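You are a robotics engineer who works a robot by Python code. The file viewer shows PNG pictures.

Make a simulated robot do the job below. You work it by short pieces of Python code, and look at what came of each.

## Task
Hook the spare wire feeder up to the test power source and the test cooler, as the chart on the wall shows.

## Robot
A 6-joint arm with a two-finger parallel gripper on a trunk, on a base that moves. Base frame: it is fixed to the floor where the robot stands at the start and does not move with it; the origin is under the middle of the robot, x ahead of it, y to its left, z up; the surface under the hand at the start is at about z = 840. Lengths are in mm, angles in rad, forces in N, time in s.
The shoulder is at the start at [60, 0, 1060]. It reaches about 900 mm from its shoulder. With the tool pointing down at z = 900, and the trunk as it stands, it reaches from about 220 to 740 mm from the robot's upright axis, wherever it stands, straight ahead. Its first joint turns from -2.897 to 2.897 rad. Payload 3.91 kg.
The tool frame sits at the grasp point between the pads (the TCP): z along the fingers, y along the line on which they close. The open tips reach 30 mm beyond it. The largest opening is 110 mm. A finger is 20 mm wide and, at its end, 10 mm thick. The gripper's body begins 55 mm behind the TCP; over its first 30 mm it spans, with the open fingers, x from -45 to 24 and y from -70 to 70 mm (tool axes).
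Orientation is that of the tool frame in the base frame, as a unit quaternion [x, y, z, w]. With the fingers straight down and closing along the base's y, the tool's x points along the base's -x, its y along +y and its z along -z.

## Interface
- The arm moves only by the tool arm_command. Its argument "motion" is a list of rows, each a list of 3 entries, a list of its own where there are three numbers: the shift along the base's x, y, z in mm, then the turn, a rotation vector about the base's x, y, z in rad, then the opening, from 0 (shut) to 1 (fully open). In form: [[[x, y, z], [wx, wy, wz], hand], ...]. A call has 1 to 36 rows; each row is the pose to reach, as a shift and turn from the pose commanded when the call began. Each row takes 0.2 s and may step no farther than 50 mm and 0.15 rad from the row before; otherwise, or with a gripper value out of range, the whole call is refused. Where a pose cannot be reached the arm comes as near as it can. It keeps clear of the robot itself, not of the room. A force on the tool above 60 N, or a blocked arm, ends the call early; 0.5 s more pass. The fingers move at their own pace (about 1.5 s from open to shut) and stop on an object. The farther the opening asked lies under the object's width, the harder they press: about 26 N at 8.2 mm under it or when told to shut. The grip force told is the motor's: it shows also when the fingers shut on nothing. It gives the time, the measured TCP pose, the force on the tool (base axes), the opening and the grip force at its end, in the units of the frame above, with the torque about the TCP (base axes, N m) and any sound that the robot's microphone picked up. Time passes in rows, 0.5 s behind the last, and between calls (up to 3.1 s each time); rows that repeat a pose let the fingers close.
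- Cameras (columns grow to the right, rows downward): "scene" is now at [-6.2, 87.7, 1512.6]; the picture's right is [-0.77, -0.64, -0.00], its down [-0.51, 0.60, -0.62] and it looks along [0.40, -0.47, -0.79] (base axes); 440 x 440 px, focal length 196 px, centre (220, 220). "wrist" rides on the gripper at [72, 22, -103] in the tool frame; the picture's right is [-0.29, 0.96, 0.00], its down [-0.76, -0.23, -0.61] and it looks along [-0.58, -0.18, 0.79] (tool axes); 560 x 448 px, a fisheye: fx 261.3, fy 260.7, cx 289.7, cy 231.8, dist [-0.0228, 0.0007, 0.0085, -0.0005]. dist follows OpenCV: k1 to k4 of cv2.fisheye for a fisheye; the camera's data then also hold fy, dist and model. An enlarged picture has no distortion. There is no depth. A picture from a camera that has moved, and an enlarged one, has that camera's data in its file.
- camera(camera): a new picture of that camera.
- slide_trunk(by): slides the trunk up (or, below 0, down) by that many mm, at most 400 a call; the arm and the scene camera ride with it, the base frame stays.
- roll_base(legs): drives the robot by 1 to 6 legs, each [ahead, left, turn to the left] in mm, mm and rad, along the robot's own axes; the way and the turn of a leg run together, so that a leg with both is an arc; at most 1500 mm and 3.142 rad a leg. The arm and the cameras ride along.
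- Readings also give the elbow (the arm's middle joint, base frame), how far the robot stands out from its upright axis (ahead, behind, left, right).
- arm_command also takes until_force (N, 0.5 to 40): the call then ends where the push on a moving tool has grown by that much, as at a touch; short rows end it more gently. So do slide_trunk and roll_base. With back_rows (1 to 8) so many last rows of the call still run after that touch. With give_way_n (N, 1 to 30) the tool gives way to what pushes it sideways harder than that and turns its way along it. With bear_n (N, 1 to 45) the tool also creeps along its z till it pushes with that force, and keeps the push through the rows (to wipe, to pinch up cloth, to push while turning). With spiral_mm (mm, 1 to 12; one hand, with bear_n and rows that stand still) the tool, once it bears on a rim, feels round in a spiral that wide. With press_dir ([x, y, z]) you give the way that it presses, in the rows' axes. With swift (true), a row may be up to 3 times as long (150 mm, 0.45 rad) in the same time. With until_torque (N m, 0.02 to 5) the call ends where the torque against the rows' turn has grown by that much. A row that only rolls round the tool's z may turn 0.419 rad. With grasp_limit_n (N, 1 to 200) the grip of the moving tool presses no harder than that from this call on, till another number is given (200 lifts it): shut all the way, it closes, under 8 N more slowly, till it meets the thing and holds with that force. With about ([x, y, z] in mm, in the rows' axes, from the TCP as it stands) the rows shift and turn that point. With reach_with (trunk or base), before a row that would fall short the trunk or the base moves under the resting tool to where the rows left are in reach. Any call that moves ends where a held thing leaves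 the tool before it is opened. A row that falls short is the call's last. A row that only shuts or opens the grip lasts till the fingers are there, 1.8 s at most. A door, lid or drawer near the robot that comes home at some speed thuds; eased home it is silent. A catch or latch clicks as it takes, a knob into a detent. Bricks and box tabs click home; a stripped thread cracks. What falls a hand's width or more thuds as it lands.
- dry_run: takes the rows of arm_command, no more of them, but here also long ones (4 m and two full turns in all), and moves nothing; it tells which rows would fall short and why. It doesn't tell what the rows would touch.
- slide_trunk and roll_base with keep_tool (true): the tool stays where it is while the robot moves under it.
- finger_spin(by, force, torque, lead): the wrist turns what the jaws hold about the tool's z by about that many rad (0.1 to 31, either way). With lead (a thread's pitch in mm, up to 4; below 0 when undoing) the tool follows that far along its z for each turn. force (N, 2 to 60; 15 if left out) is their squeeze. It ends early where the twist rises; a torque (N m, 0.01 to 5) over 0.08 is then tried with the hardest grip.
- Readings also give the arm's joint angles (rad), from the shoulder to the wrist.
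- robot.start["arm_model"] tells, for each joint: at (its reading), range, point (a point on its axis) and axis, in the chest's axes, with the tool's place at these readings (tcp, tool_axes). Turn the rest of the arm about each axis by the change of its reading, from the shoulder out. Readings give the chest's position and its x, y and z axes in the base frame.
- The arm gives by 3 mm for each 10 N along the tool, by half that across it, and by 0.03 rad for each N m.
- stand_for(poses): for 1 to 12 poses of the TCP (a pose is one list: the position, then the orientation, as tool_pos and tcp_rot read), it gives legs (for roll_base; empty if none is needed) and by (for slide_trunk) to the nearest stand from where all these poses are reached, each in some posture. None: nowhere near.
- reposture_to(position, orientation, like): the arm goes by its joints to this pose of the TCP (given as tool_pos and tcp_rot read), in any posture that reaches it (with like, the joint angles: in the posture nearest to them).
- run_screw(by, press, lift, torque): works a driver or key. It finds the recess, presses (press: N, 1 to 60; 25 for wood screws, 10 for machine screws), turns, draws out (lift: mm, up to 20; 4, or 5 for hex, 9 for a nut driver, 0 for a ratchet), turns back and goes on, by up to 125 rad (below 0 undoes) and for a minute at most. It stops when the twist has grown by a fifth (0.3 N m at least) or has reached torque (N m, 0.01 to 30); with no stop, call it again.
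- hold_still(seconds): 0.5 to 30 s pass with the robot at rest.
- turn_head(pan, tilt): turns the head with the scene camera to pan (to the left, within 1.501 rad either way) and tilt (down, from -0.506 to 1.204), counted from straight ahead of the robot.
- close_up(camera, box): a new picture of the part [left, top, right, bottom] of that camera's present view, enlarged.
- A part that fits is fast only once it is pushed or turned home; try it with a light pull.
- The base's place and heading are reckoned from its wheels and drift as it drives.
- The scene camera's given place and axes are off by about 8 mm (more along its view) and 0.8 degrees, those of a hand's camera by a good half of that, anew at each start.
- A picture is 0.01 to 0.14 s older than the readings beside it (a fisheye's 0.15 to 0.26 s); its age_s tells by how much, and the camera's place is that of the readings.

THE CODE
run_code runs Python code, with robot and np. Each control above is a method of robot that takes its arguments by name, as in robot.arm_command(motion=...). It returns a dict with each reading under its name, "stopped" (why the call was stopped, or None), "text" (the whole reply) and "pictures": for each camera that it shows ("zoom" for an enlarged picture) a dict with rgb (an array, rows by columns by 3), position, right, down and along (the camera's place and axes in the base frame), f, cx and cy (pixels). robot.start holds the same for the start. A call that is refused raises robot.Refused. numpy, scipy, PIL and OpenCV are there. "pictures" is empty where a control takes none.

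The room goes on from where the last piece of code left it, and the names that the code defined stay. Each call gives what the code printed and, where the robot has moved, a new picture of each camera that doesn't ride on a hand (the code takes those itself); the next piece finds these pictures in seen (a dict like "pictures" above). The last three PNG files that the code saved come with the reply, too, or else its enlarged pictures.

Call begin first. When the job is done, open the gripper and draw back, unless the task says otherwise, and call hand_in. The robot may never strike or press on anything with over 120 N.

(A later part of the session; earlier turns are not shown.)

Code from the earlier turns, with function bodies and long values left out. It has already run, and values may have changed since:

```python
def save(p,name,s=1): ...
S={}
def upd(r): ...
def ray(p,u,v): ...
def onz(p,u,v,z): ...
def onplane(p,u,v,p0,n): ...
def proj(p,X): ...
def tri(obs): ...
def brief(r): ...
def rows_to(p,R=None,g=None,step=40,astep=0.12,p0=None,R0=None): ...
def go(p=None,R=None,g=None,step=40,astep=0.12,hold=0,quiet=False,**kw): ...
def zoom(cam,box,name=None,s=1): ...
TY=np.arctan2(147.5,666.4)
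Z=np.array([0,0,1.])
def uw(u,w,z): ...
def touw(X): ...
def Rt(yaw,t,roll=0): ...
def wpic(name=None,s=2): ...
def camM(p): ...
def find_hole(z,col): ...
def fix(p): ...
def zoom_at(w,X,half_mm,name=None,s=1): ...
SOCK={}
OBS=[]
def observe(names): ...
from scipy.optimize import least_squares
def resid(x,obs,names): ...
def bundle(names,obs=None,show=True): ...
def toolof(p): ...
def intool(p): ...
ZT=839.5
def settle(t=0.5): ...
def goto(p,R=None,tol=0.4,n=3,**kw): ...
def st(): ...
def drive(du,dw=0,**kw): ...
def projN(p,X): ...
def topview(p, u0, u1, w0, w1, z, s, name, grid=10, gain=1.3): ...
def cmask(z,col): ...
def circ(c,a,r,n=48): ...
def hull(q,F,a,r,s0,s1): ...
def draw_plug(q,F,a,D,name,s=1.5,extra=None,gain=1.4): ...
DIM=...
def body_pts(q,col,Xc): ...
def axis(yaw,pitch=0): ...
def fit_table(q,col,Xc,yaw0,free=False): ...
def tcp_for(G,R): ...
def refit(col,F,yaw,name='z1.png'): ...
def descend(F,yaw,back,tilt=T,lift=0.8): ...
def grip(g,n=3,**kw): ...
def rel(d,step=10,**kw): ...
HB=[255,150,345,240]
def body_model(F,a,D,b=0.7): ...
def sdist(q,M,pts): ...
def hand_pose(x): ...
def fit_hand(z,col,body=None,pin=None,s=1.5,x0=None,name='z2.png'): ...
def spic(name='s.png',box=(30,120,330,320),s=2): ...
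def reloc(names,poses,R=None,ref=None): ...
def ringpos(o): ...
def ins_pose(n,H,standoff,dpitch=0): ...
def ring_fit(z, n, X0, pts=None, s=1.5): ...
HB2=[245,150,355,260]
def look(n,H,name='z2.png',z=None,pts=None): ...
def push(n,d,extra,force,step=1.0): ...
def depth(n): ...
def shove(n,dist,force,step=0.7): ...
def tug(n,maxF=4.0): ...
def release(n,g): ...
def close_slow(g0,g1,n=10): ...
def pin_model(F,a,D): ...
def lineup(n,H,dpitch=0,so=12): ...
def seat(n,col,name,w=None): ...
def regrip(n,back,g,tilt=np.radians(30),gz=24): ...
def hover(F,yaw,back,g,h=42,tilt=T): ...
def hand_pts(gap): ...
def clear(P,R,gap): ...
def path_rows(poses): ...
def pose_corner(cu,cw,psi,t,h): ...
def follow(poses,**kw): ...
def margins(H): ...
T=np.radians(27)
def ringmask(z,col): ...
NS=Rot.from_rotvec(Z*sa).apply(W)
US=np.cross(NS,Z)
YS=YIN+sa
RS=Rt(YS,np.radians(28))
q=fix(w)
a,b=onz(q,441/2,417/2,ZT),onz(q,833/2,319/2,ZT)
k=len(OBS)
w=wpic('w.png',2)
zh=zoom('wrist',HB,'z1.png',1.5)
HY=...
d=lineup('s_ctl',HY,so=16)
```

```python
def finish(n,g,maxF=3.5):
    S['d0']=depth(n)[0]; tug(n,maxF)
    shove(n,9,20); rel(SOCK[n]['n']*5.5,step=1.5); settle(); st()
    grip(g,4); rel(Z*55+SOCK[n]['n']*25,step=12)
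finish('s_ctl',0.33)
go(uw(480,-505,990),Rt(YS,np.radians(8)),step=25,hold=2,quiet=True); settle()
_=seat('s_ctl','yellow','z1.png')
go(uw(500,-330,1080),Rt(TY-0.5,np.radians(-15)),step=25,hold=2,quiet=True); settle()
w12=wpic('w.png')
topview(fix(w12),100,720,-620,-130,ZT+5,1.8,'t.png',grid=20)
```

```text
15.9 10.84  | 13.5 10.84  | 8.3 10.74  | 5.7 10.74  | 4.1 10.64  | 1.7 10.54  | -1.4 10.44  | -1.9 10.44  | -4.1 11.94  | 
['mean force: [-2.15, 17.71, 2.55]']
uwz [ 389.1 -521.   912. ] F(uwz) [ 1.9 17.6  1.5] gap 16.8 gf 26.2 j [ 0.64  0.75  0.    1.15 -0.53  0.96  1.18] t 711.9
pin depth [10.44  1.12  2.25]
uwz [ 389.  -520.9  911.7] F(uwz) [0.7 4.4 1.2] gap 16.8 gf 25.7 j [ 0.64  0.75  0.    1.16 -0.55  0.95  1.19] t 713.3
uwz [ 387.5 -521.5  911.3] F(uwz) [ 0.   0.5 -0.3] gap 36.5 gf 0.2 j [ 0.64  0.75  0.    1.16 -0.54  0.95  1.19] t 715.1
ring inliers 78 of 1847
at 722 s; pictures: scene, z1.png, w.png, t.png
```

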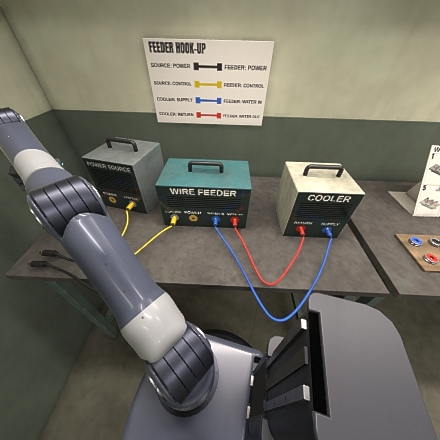

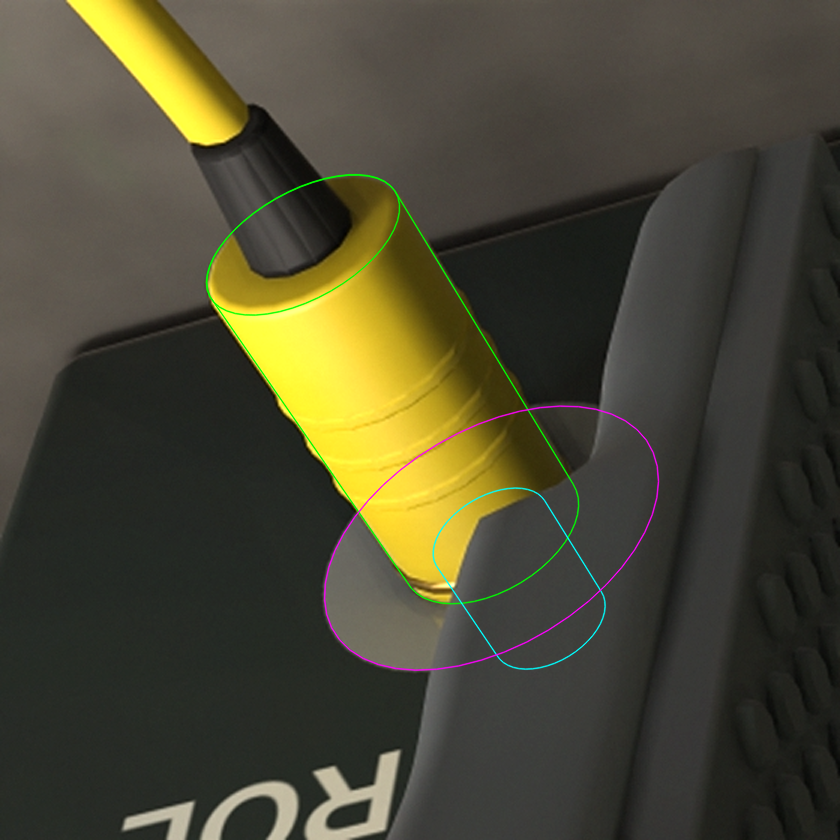

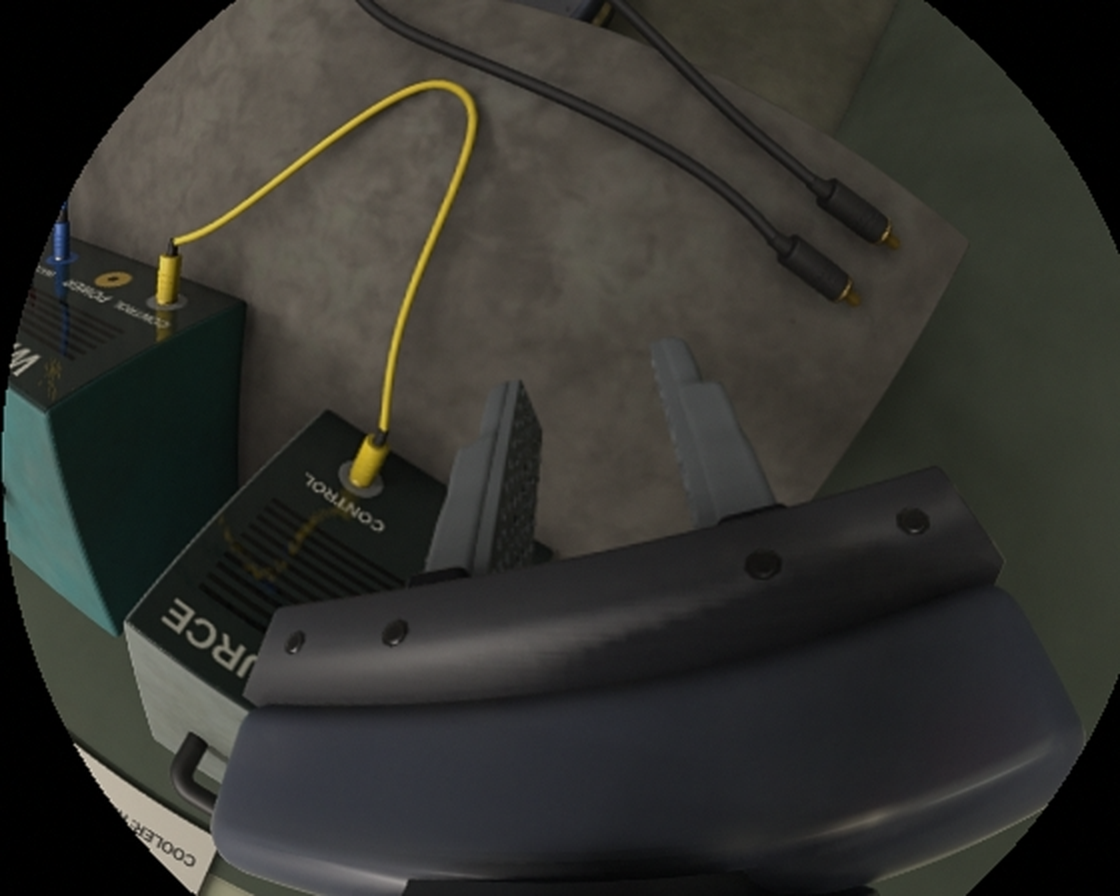

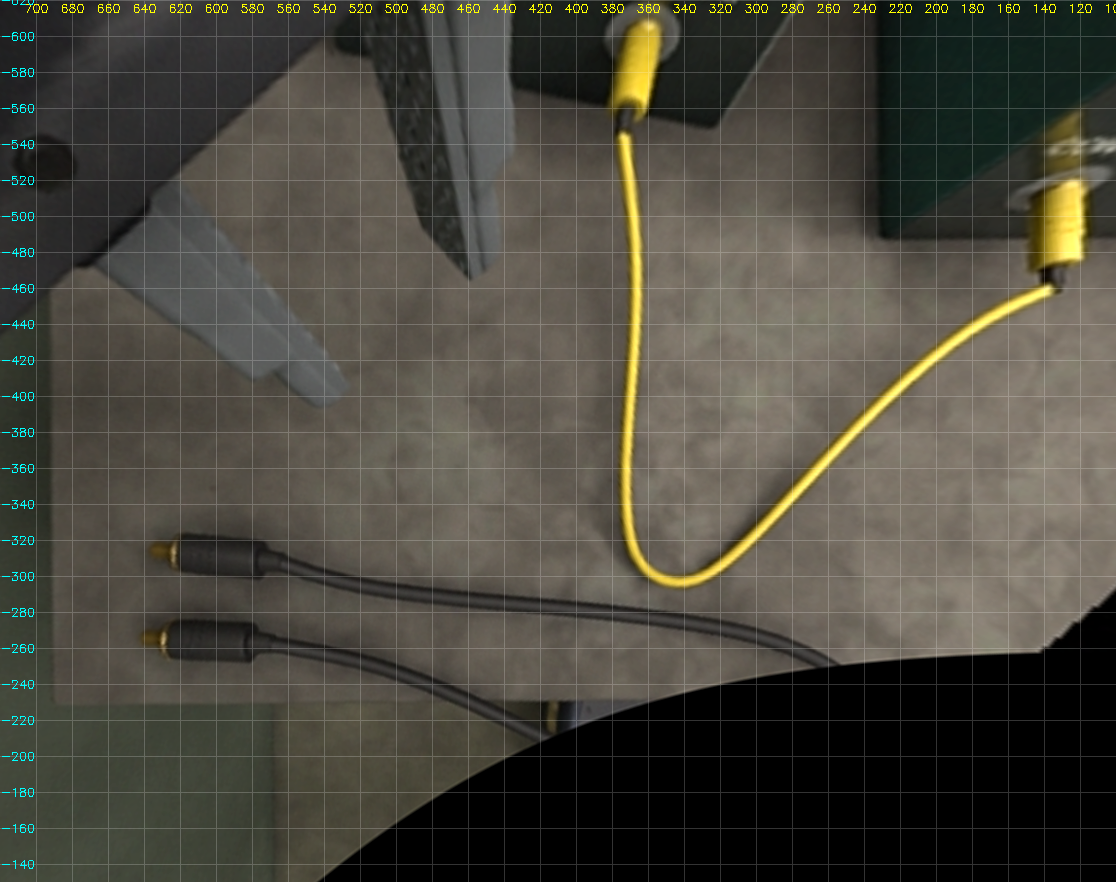

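```python
go(uw(620,-310,1000),Rt(TY,np.radians(-15)),step=25,hold=2,quiet=True); settle(); st()
w13=wpic('w.png',1.5)
q=fix(zoom_at(w13,uw(600,-311,ZT+11),45))
topview(q,550,645,-340,-285,ZT+11,11,'t.png',grid=5,gain=1.6)
```

```text
uwz [ 501.2 -374.2 1049.1] F(uwz) [-0.9 -0.2  0. ] gap 36.5 gf 0.0 j [ 0.46  0.92  0.    0.37 -0.04  2.02  0.14] t 722.8
at 723 s; pictures: scene, w.png, t.png
```

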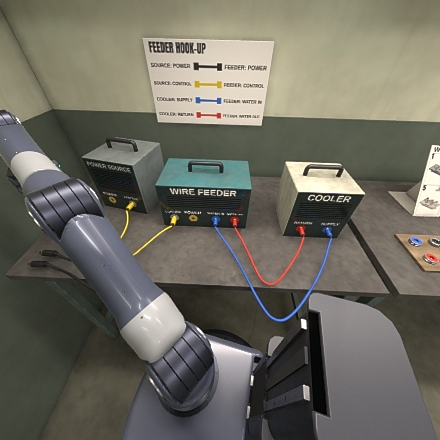

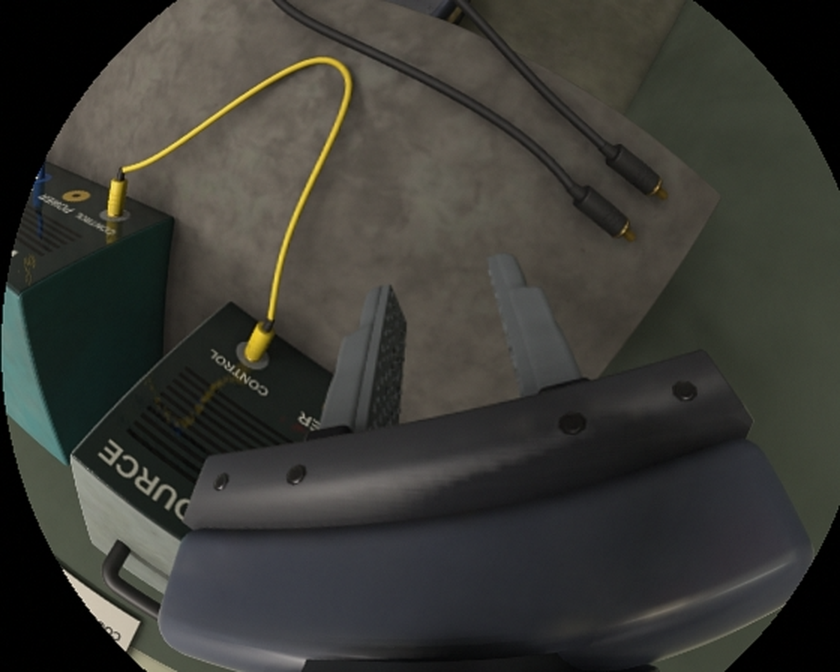

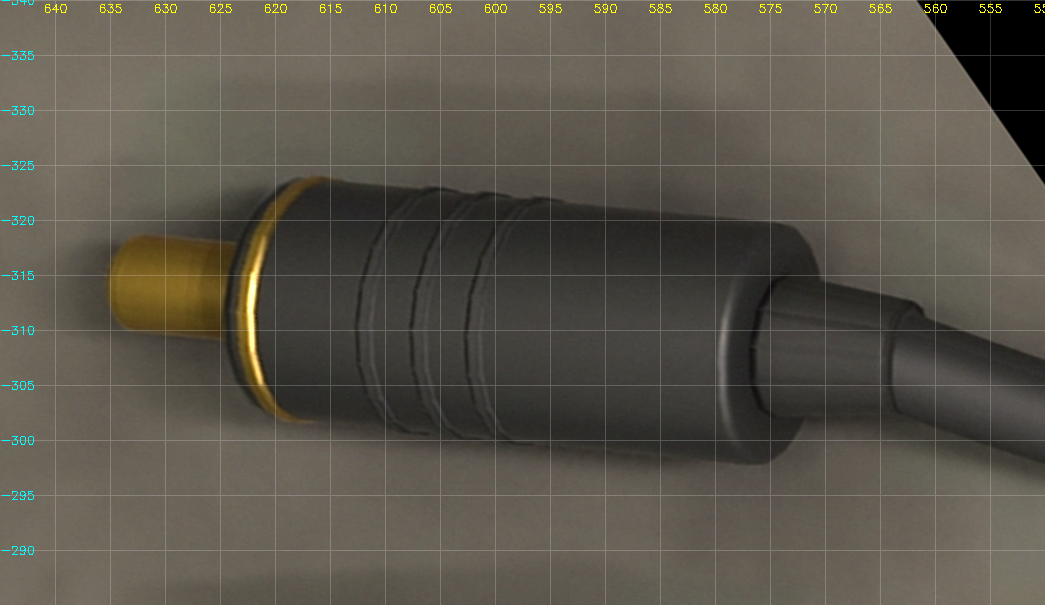

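```python
DIM['black'].update(r=10.75,L=44,pr=4.4,pl=15.5,pb=1.3)
print(S['r']['joint angles'])
go(uw(450,-340,1030),Rt(TY-0.1,np.radians(15)),step=20,quiet=True); st()
drive(110)
Fk=uw(618.5,-312.8,ZT+10.75); yk=TY-np.radians(5.2)
hover(Fk,yk,25,0.33,h=50,tilt=T)
w=wpic('w.png',1.5); q=fix(zoom_at(w,Fk-axis(yk)*18,40)); draw_plug(q,Fk,axis(yk),DIM['black'],'z1.png',1.5,gain=1.8)
```

```text
[0.461, 0.915, 0.0, 0.368, -0.037, 2.018, 0.136]
uwz [ 449.1 -340.9 1028.5] F(uwz) [ 0.6 -0.2 -0.5] gap 36.5 gf 0.0 j [ 0.55  0.45  0.    1.19  0.16  1.29 -0.69] t 725.3
None [108.1, 24.5, 0.002]
uwz [ 581.1 -309.8  920.8] F(uwz) [ 1.  -0.2 -0.4] gap 36.5 gf 0.2 j [ 0.52  0.46  0.    1.56  0.41  0.76 -0.9 ] t 729.8
at 730 s; pictures: scene, w.png, z1.png
```

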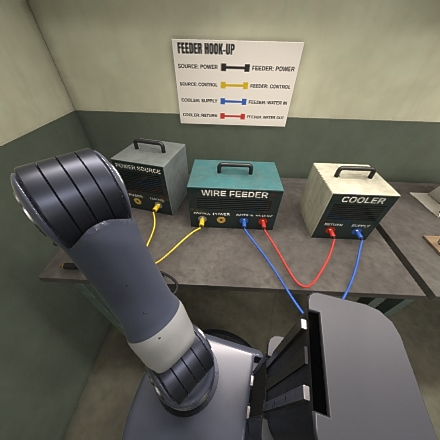

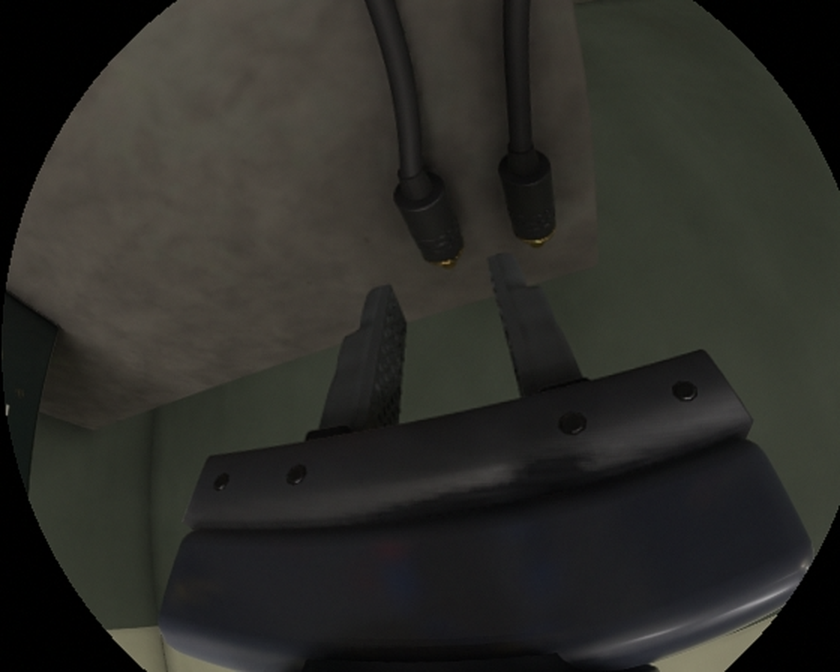

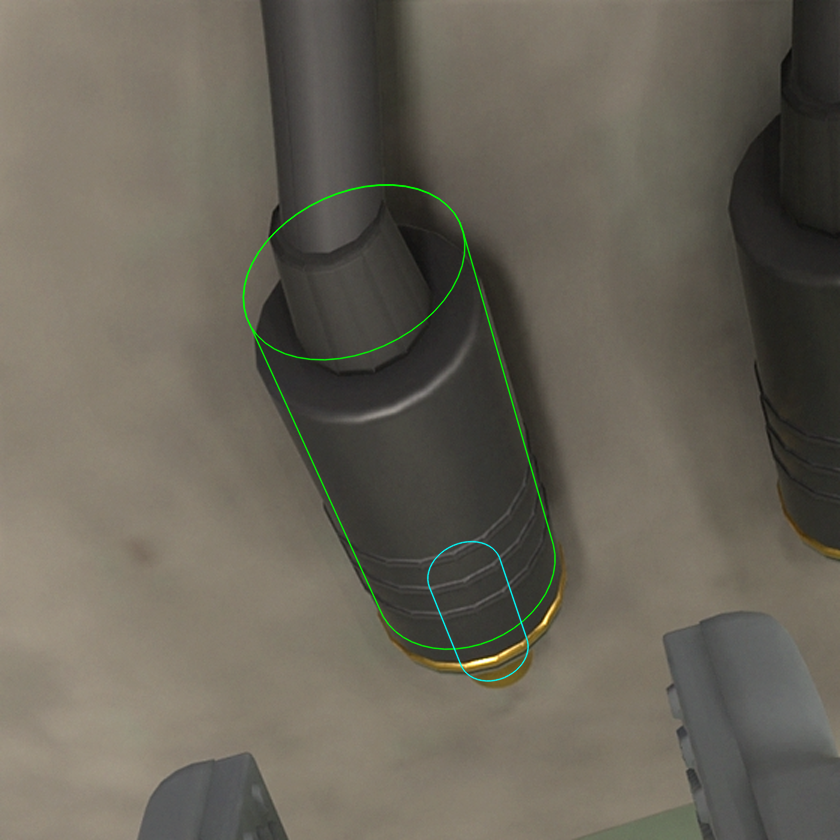

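```python
bp=(np.array([(255,345),(262,310),(258,368),(300,455),(378,612),(400,650),(440,670),(480,673),(520,657),(555,615),(566,575),(540,490),(505,370),(480,285),(460,248),(420,228)])+0.5)/1.5-0.5
pp=(np.array([(495,688),(475,683),(520,680),(531,662)])+0.5)/1.5-0.5
def f(x):
    D=dict(DIM['black'],r=x[3],L=x[4]); F=np.array([x[0],x[1],ZT+x[3]]); a=axis(x[2],x[5])
    return np.r_[sdist(q,body_model(F,a,D,1.0),bp),sdist(q,pin_model(F,a,D),pp),(x[4]-44)/1.0,x[5]/0.02]
s=least_squares(f,[Fk[0],Fk[1],yk,11.5,44,0]); x=s.x; print(touw([x[0],x[1],0]),np.degrees(x[2]-TY),x[3:],f(x).round(1))
Dk=dict(DIM['black'],r=x[3],L=x[4]); Fk2=np.array([x[0],x[1],ZT+x[3]])
draw_plug(q,Fk2,axis(x[2],x[5]),Dk,'z1.png',1.5,gain=1.8)
```

```text
[ 622.526 -312.949    0.   ] -4.972354550840037 [11.119 45.949 -0.063] [-0.5 -0.  -0.1  0.  -0.3 -0.  -0.6  1.7  1.8 -0.5  0.7 -1.1 -0.7 -0.5  0.4  0.5 -1.4 -0.4 -0.5 -1.   1.9 -3.2]
at 730 s; pictures: z1.png
```

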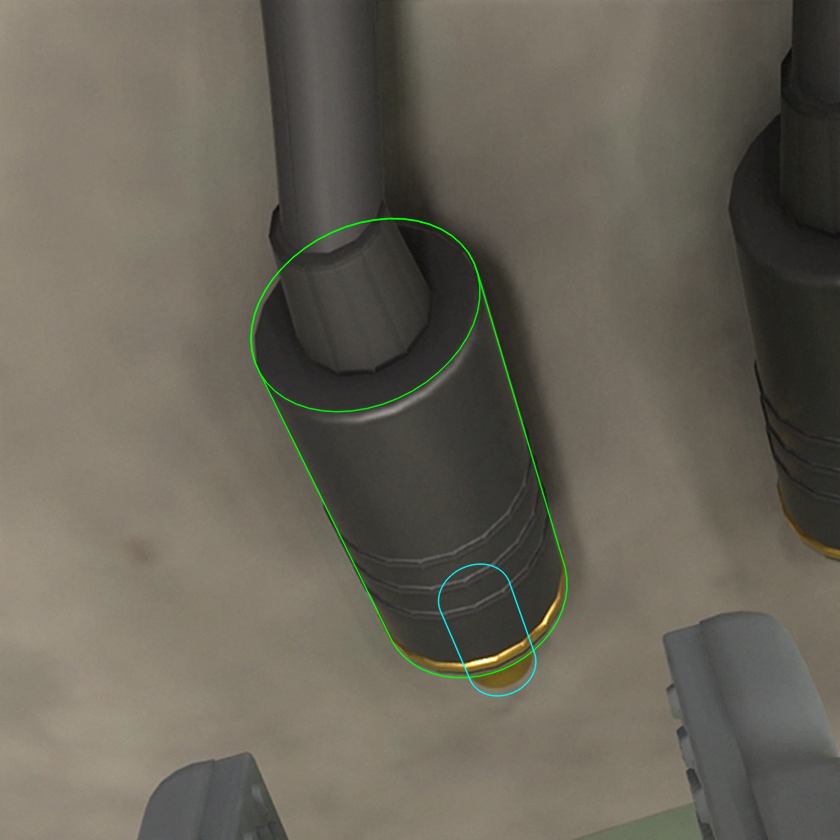

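```python
DIM['black'].update(r=11.0,L=45,pr=4.5,pl=15,pb=1.3)
Fk=uw(622,-312.9,ZT+11); yk=TY-np.radians(5)
descend(Fk,yk,26,tilt=T)
w=wpic('w.png',1.5)
close_slow(0.33,0.17,5); grip(0.0)
rel(Z*25,step=5); settle(); st()
HB3=[245,140,355,250]
zh=zoom('wrist',HB3,'z1.png',1.5)
```

```text
{'stopped': "stopped in row 13: the force on the tool changed by as much as was asked; the commanded pose now lies on the row's line, as far along as the tool got", 'clock': 737.2, 'tool_pos': [637.4, -174.8, 871.8], 'tcp_rot': [-0.066, 0.97, 0.016, 0.232], 'contact_force': [0.8, 0.4, 1.0], 'torque': [-0.01, -0.02, 0.06], 'finger_gap': 36.6, 'grasp_force': 0.1, 'joint angles': [0.52, 0.55, 0.0, 1.607, 0.468, 0.656, -0.981]}
uwz [ 584.6 -308.4  871.8] F(uwz) [0.9 0.2 1. ] gap 36.6 gf 0.1 j [ 0.52  0.55  0.    1.61  0.47  0.66 -0.98] t 737.2
touch offset 1.242823846914007
uwz [ 582.8 -308.9  871.6] F(uwz) [-0.5  0.1 -0.1] gap 36.7 gf 0.1 j [ 0.52  0.55  0.    1.61  0.48  0.65 -0.98] t 738.1
lateral err [ 0.524  0.618 -1.437]
uwz [ 583.4 -309.5  873. ] F(uwz) [ 0.1 -0.5  2.3] gap 20.6 gf 25.7 j [ 0.52  0.54  0.    1.61  0.48  0.65 -0.98] t 740.3
uwz [ 583.6 -308.6  896.3] F(uwz) [-0.9  0.3 -0.9] gap 20.6 gf 25.6 j [ 0.52  0.5   0.    1.59  0.44  0.71 -0.93] t 742.2
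at 742 s; pictures: scene, w.png, z1.png
```

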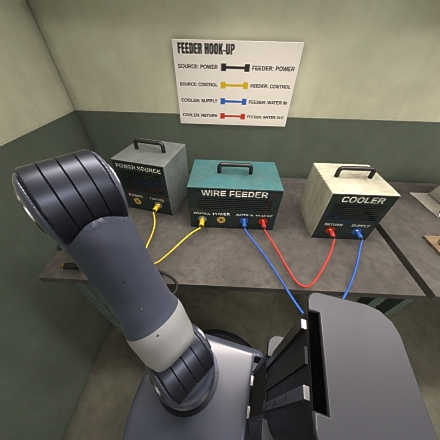

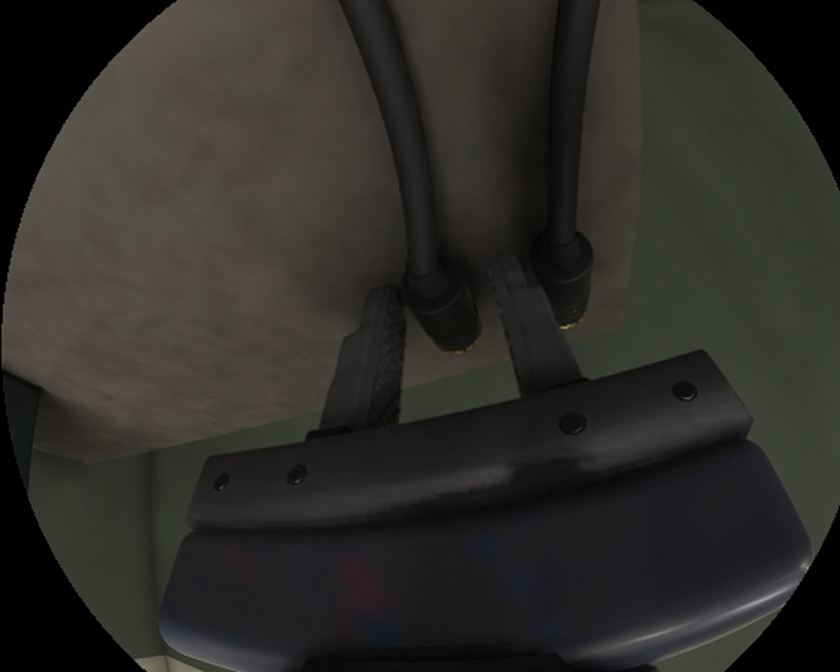

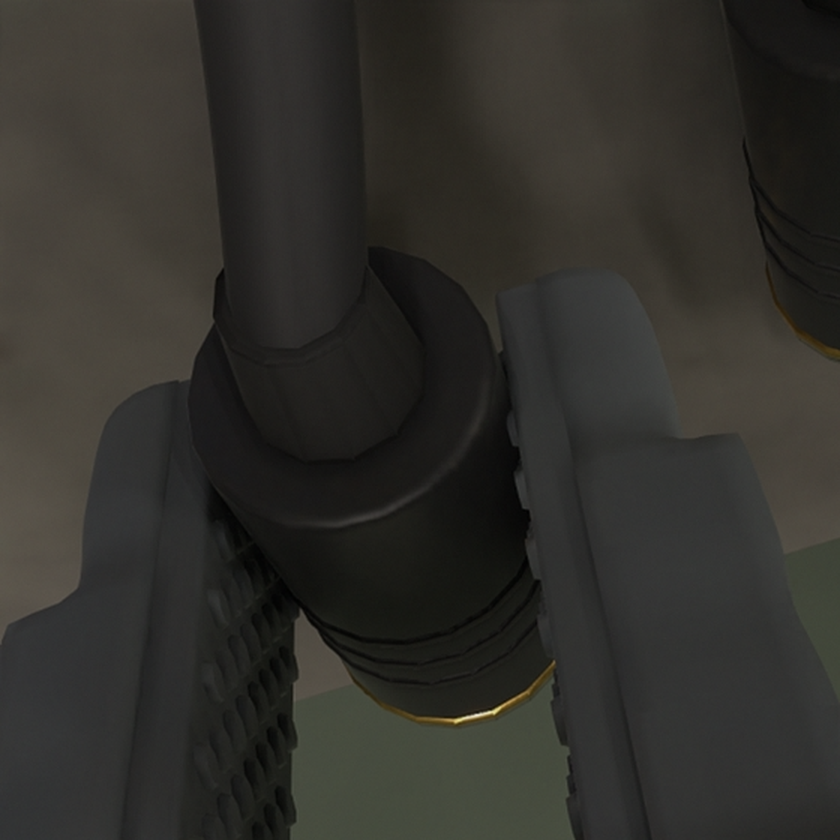

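```python
go(uw(590,-350,1000),Rt(TY-0.3,np.radians(30)),step=6,astep=0.04,quiet=True)
go(uw(560,-440,1020),Rt(TY-0.9,np.radians(30)),step=6,astep=0.04,quiet=True); settle(1); st()
spic('z1.png',box=(30,170,250,350),s=2); w=wpic('w.png',1.5)
```

```text
uwz [ 561.  -439.8 1018.5] F(uwz) [-0.9  0.2 -0.8] gap 20.6 gf 24.6 j [ 0.6   0.49  0.    1.23 -0.05  0.9   0.1 ] t 751.2
at 751 s; pictures: scene, z1.png, w.png
```

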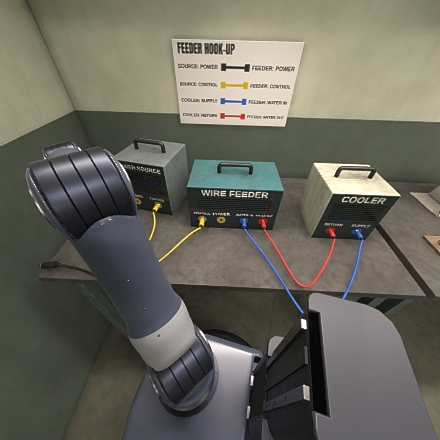

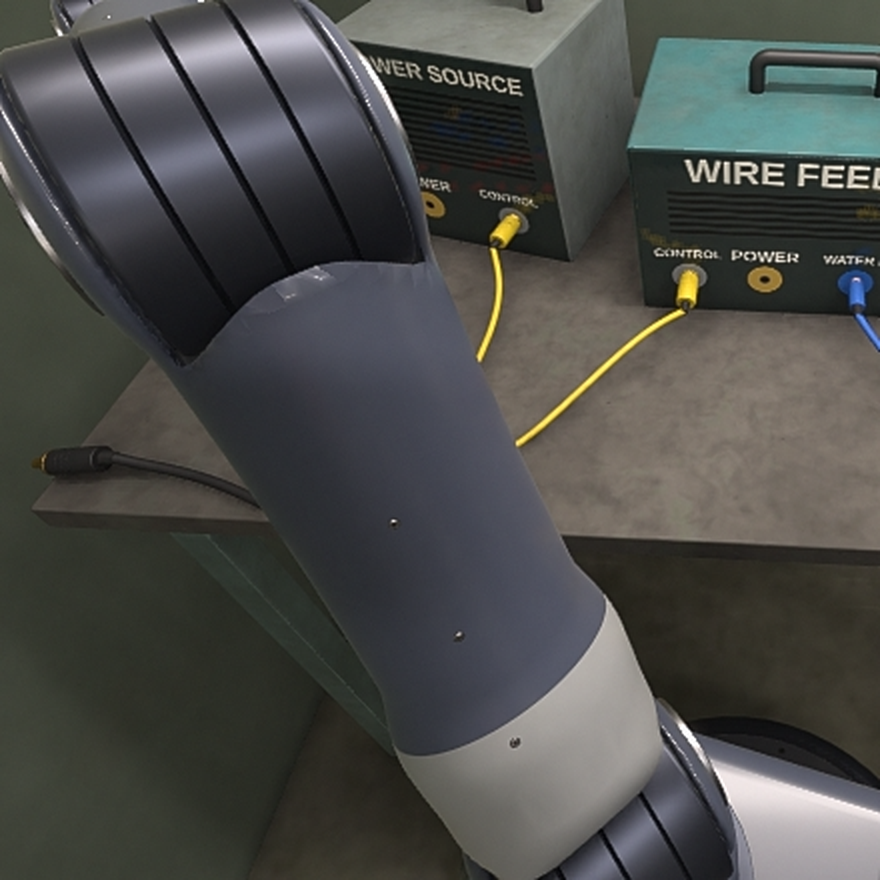

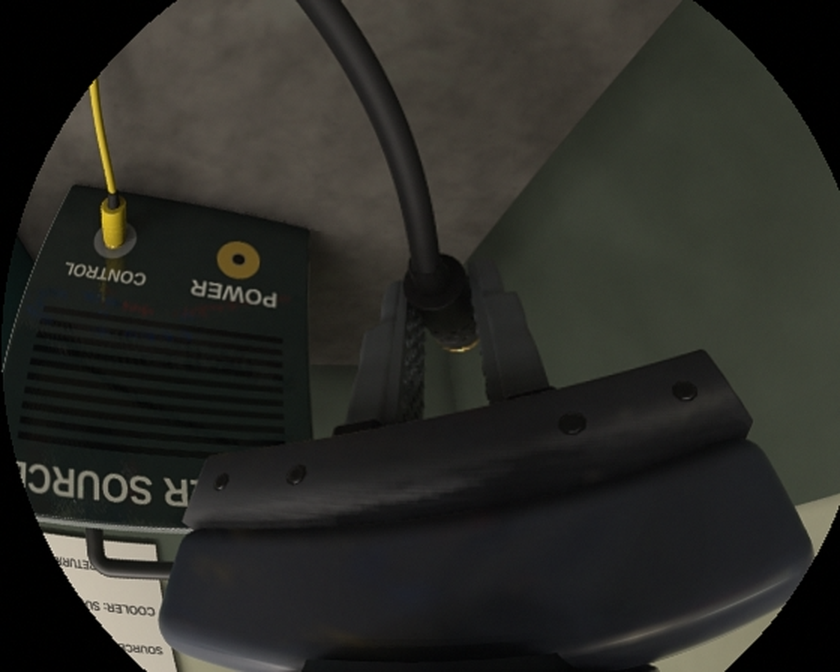

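```python
go(uw(470,-465,960),Rt(TY-0.8,np.radians(30)),step=5,astep=0.03,quiet=True); settle(1); st()
spic('z1.png',box=(30,170,250,350),s=2); w=wpic('w.png',1.5)
```

```text
uwz [ 469.8 -466.   959.6] F(uwz) [ 0.5 -0.  -1.3] gap 20.6 gf 25.3 j [ 0.82  0.45  0.    1.46  0.17  0.73 -0.33] t 757.3
at 757 s; pictures: scene, z1.png, w.png
```

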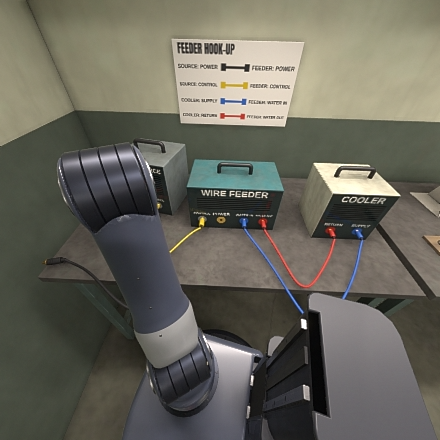

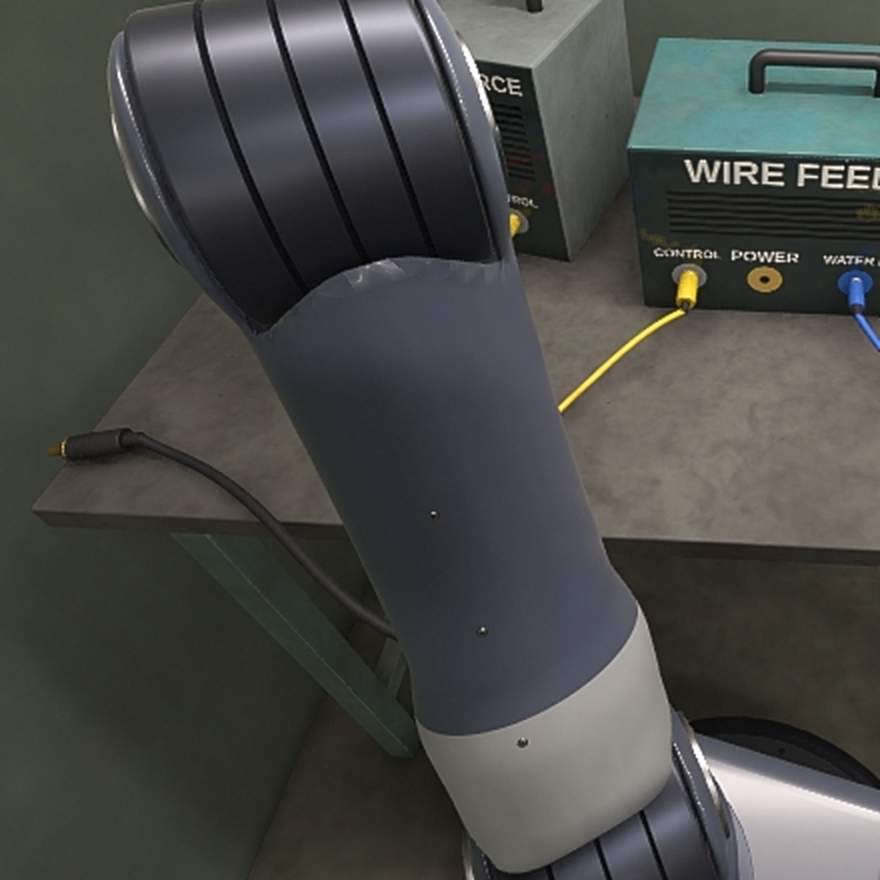

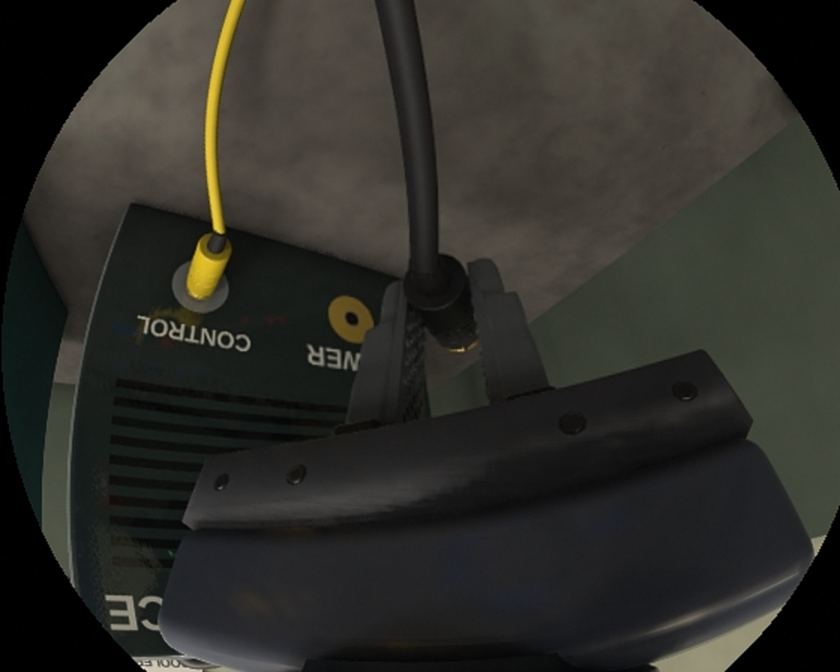

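```python
go(uw(340,-415,985),Rt(TY-0.9,np.radians(30)),step=5,astep=0.03,quiet=True); settle(1); st()
spic('z1.png',box=(30,170,250,350),s=1.5)
go(uw(220,-395,990),Rt(TY-1.2,np.radians(30)),step=5,astep=0.03,quiet=True); settle(1); st()
spic('z2.png',box=(30,170,250,350),s=2)
```

```text
uwz [ 340.2 -414.3  986.6] F(uwz) [ 0.1 -0.5 -0.5] gap 20.6 gf 25.3 j [ 1.05  0.16  0.    1.74  0.27  0.76 -0.52] t 764.5
uwz [ 220.3 -394.7  989.1] F(uwz) [-0.5 -0.7 -0.5] gap 20.6 gf 25.1 j [ 1.33  0.02  0.    1.88  0.25  0.75 -0.48] t 771.6
at 772 s; pictures: scene, z1.png, z2.png
```

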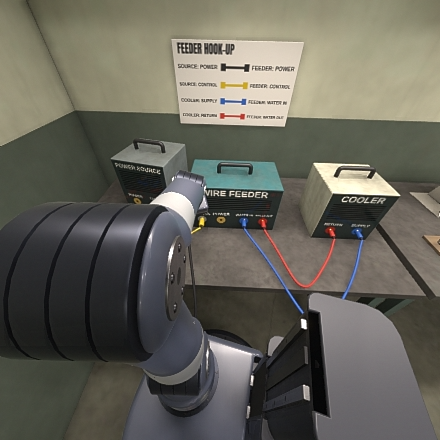

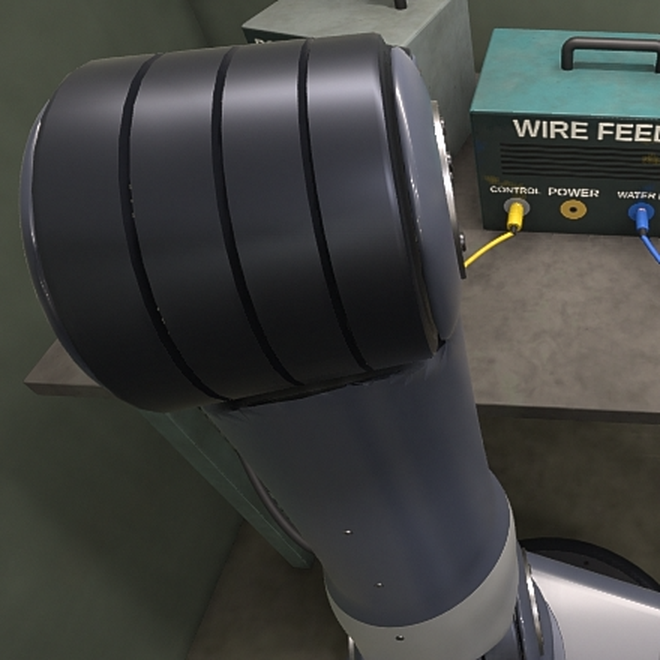

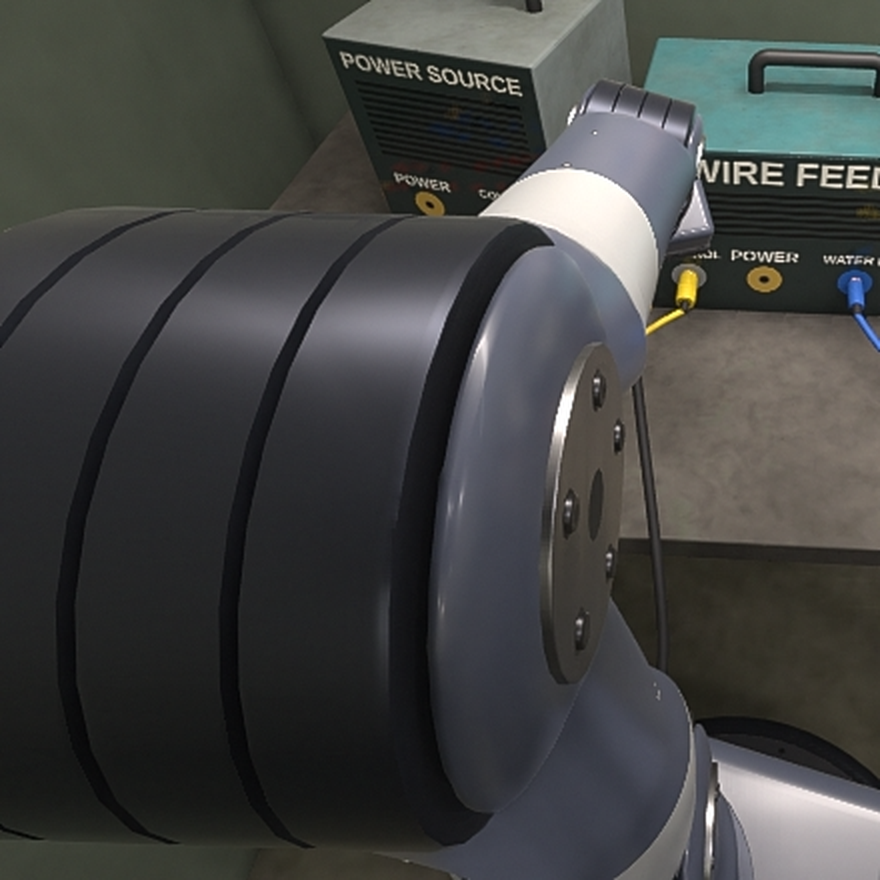

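```python
r=upd(robot.turn_head(pan=1.2,tilt=1.0)); r=robot.camera(camera='scene'); save(r['pictures']['scene'],'s.png',1.5)
r=upd(robot.turn_head(pan=-1.3,tilt=0.75)); w=wpic('w.png',1.5)
```

```text
at 777 s; pictures: scene, s.png, w.png
```

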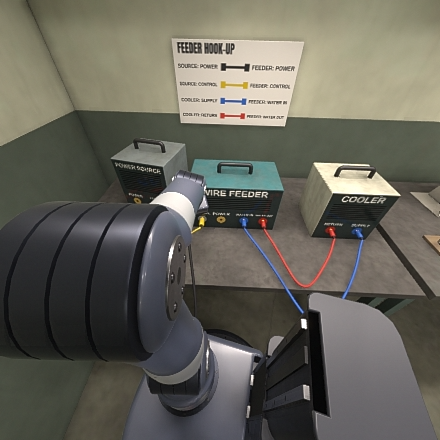

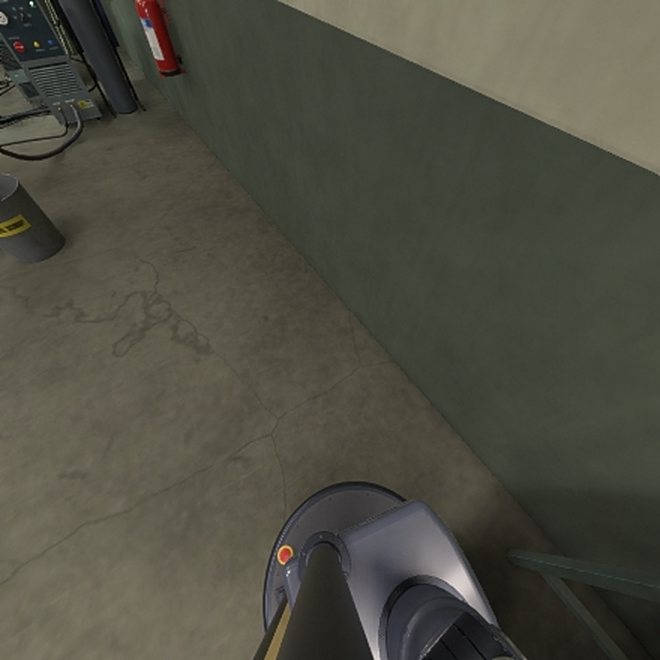

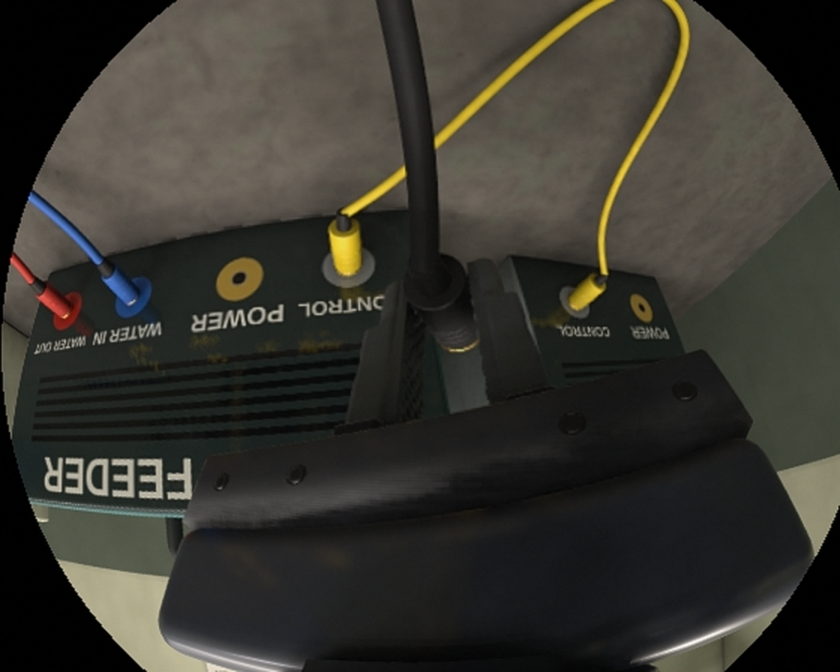

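```python
drive(0,130,keep_tool=True); st()
drive(190,0,keep_tool=True); st()
r=upd(robot.turn_head(pan=-1.2,tilt=0.9))
spic('z1.png',box=(60,140,340,420),s=2)
```

```text
None [84.7, 148.2, 0.003]
uwz [ 219.1 -394.9  987.7] F(uwz) [ 0.6 -0.4 -0.9] gap 20.6 gf 25.5 j [ 1.34  0.36  0.    1.5   0.25  0.79 -0.48] t 780.1
None [277.7, 189.4, 0.001]
uwz [ 221.8 -394.9  989.1] F(uwz) [-0.8  0.7 -1.7] gap 20.6 gf 25.9 j [ 1.77  0.46  0.    1.36  0.44  0.98 -0.97] t 784.5
at 786 s; pictures: scene, z1.png
```

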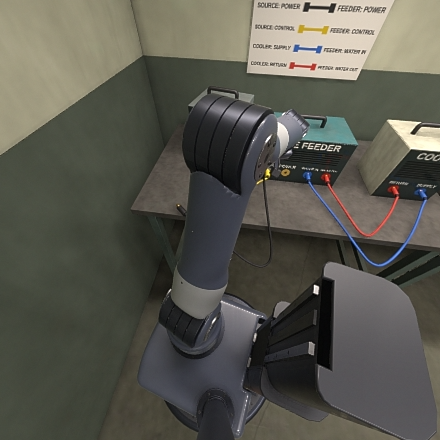

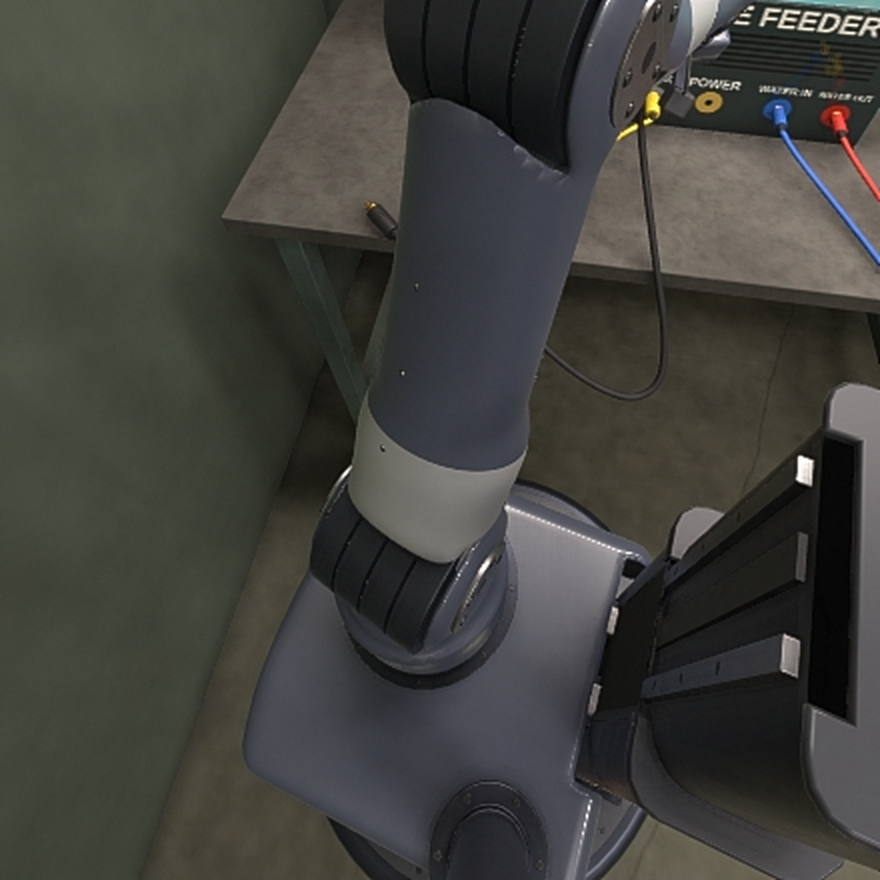

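```python
def spot(name='z1.png'):
    z=zoom('scene',[120,130,300,310]); save(z,name,2); return z
z=zoom('scene',[150,185,210,235]); save(z,'z3.png',1.2)
go(uw(290,-420,1000),Rt(TY-1.25,np.radians(30)),step=4,astep=0.03,quiet=True)
go(uw(325,-480,1000),Rt(TY-1.4,np.radians(30)),step=4,astep=0.03,quiet=True); settle(1); st()
z=spot(); w=wpic('w.png',1.5)
```

```text
uwz [ 325.7 -479.8 1000.6] F(uwz) [-0.1 -0.1 -1.7] gap 20.6 gf 25.5 j [ 1.47  0.56  0.    1.17  0.18  0.91 -0.37] t 795.3
at 796 s; pictures: scene, z3.png, z1.png, w.png
```

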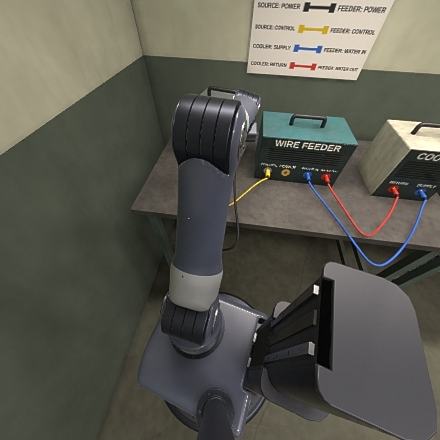

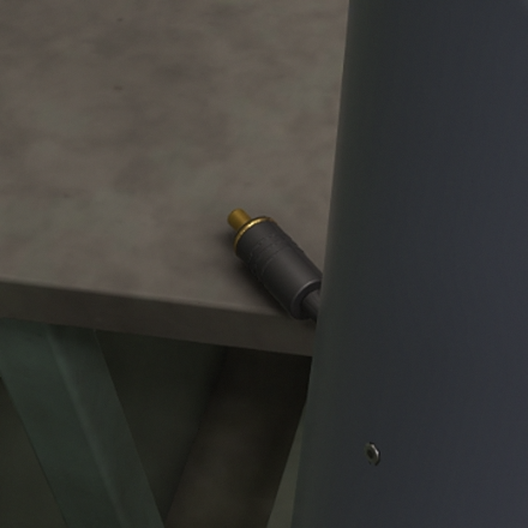

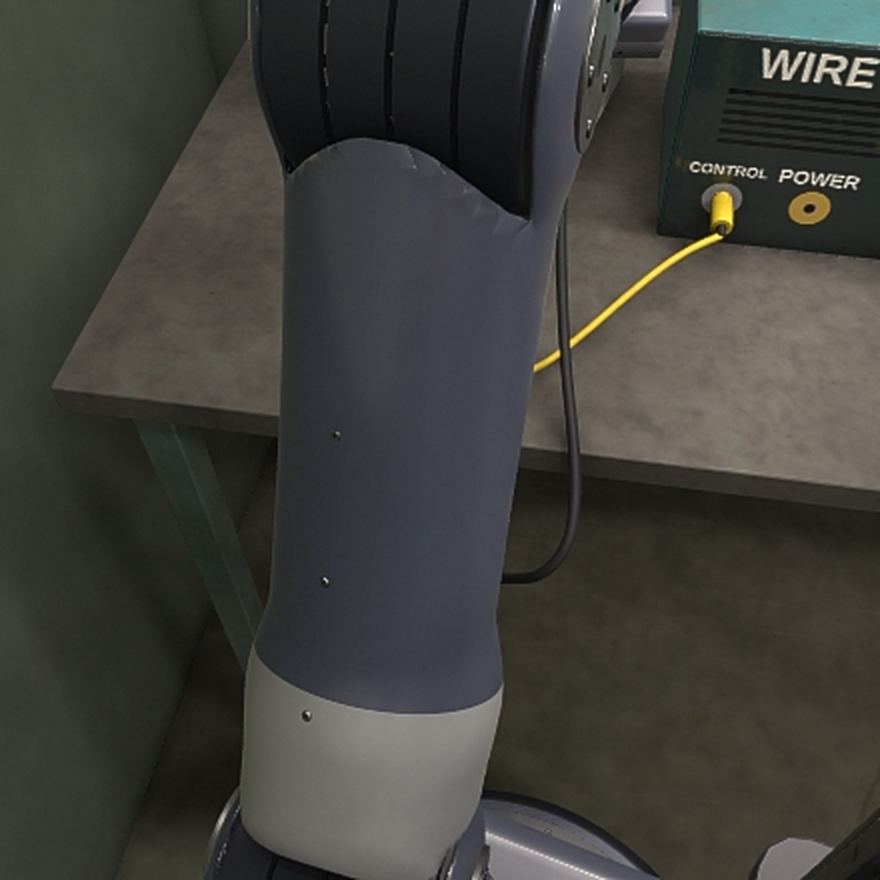

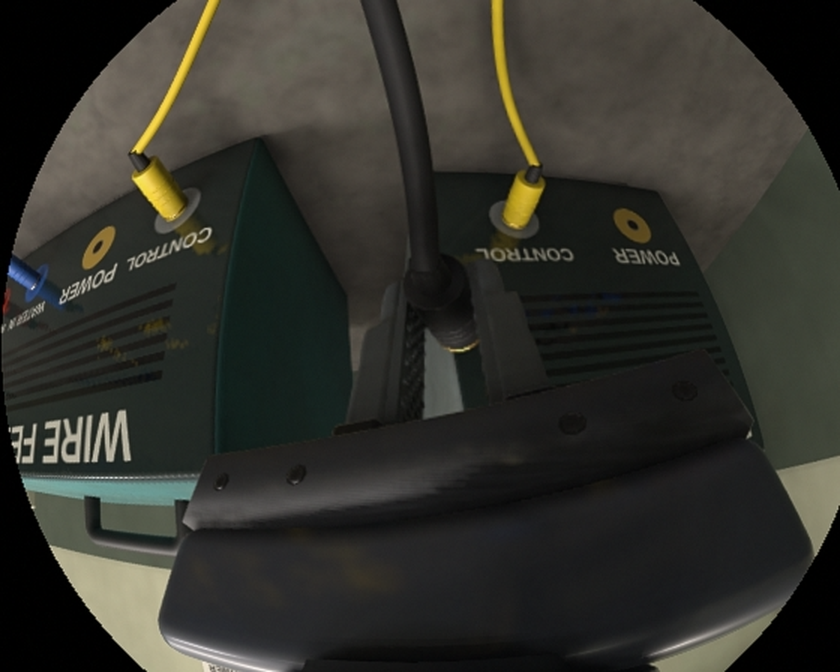

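```python
r=upd(robot.roll_base(legs=[[0,0,-1.1]],keep_tool=True)); print(r['stopped'],r['robot x, y, heading']); st()
r=upd(robot.turn_head(pan=-0.2,tilt=0.9))
z=spot()
```

```text
None [275.3, 189.8, -1.091]
uwz [ 327.2 -480.4 1001.8] F(uwz) [-0.4  0.3 -2.2] gap 20.6 gf 25.8 j [ 0.29  0.44  0.    1.35  0.13  0.84 -0.26] t 808.1
at 810 s; pictures: scene, z1.png
```

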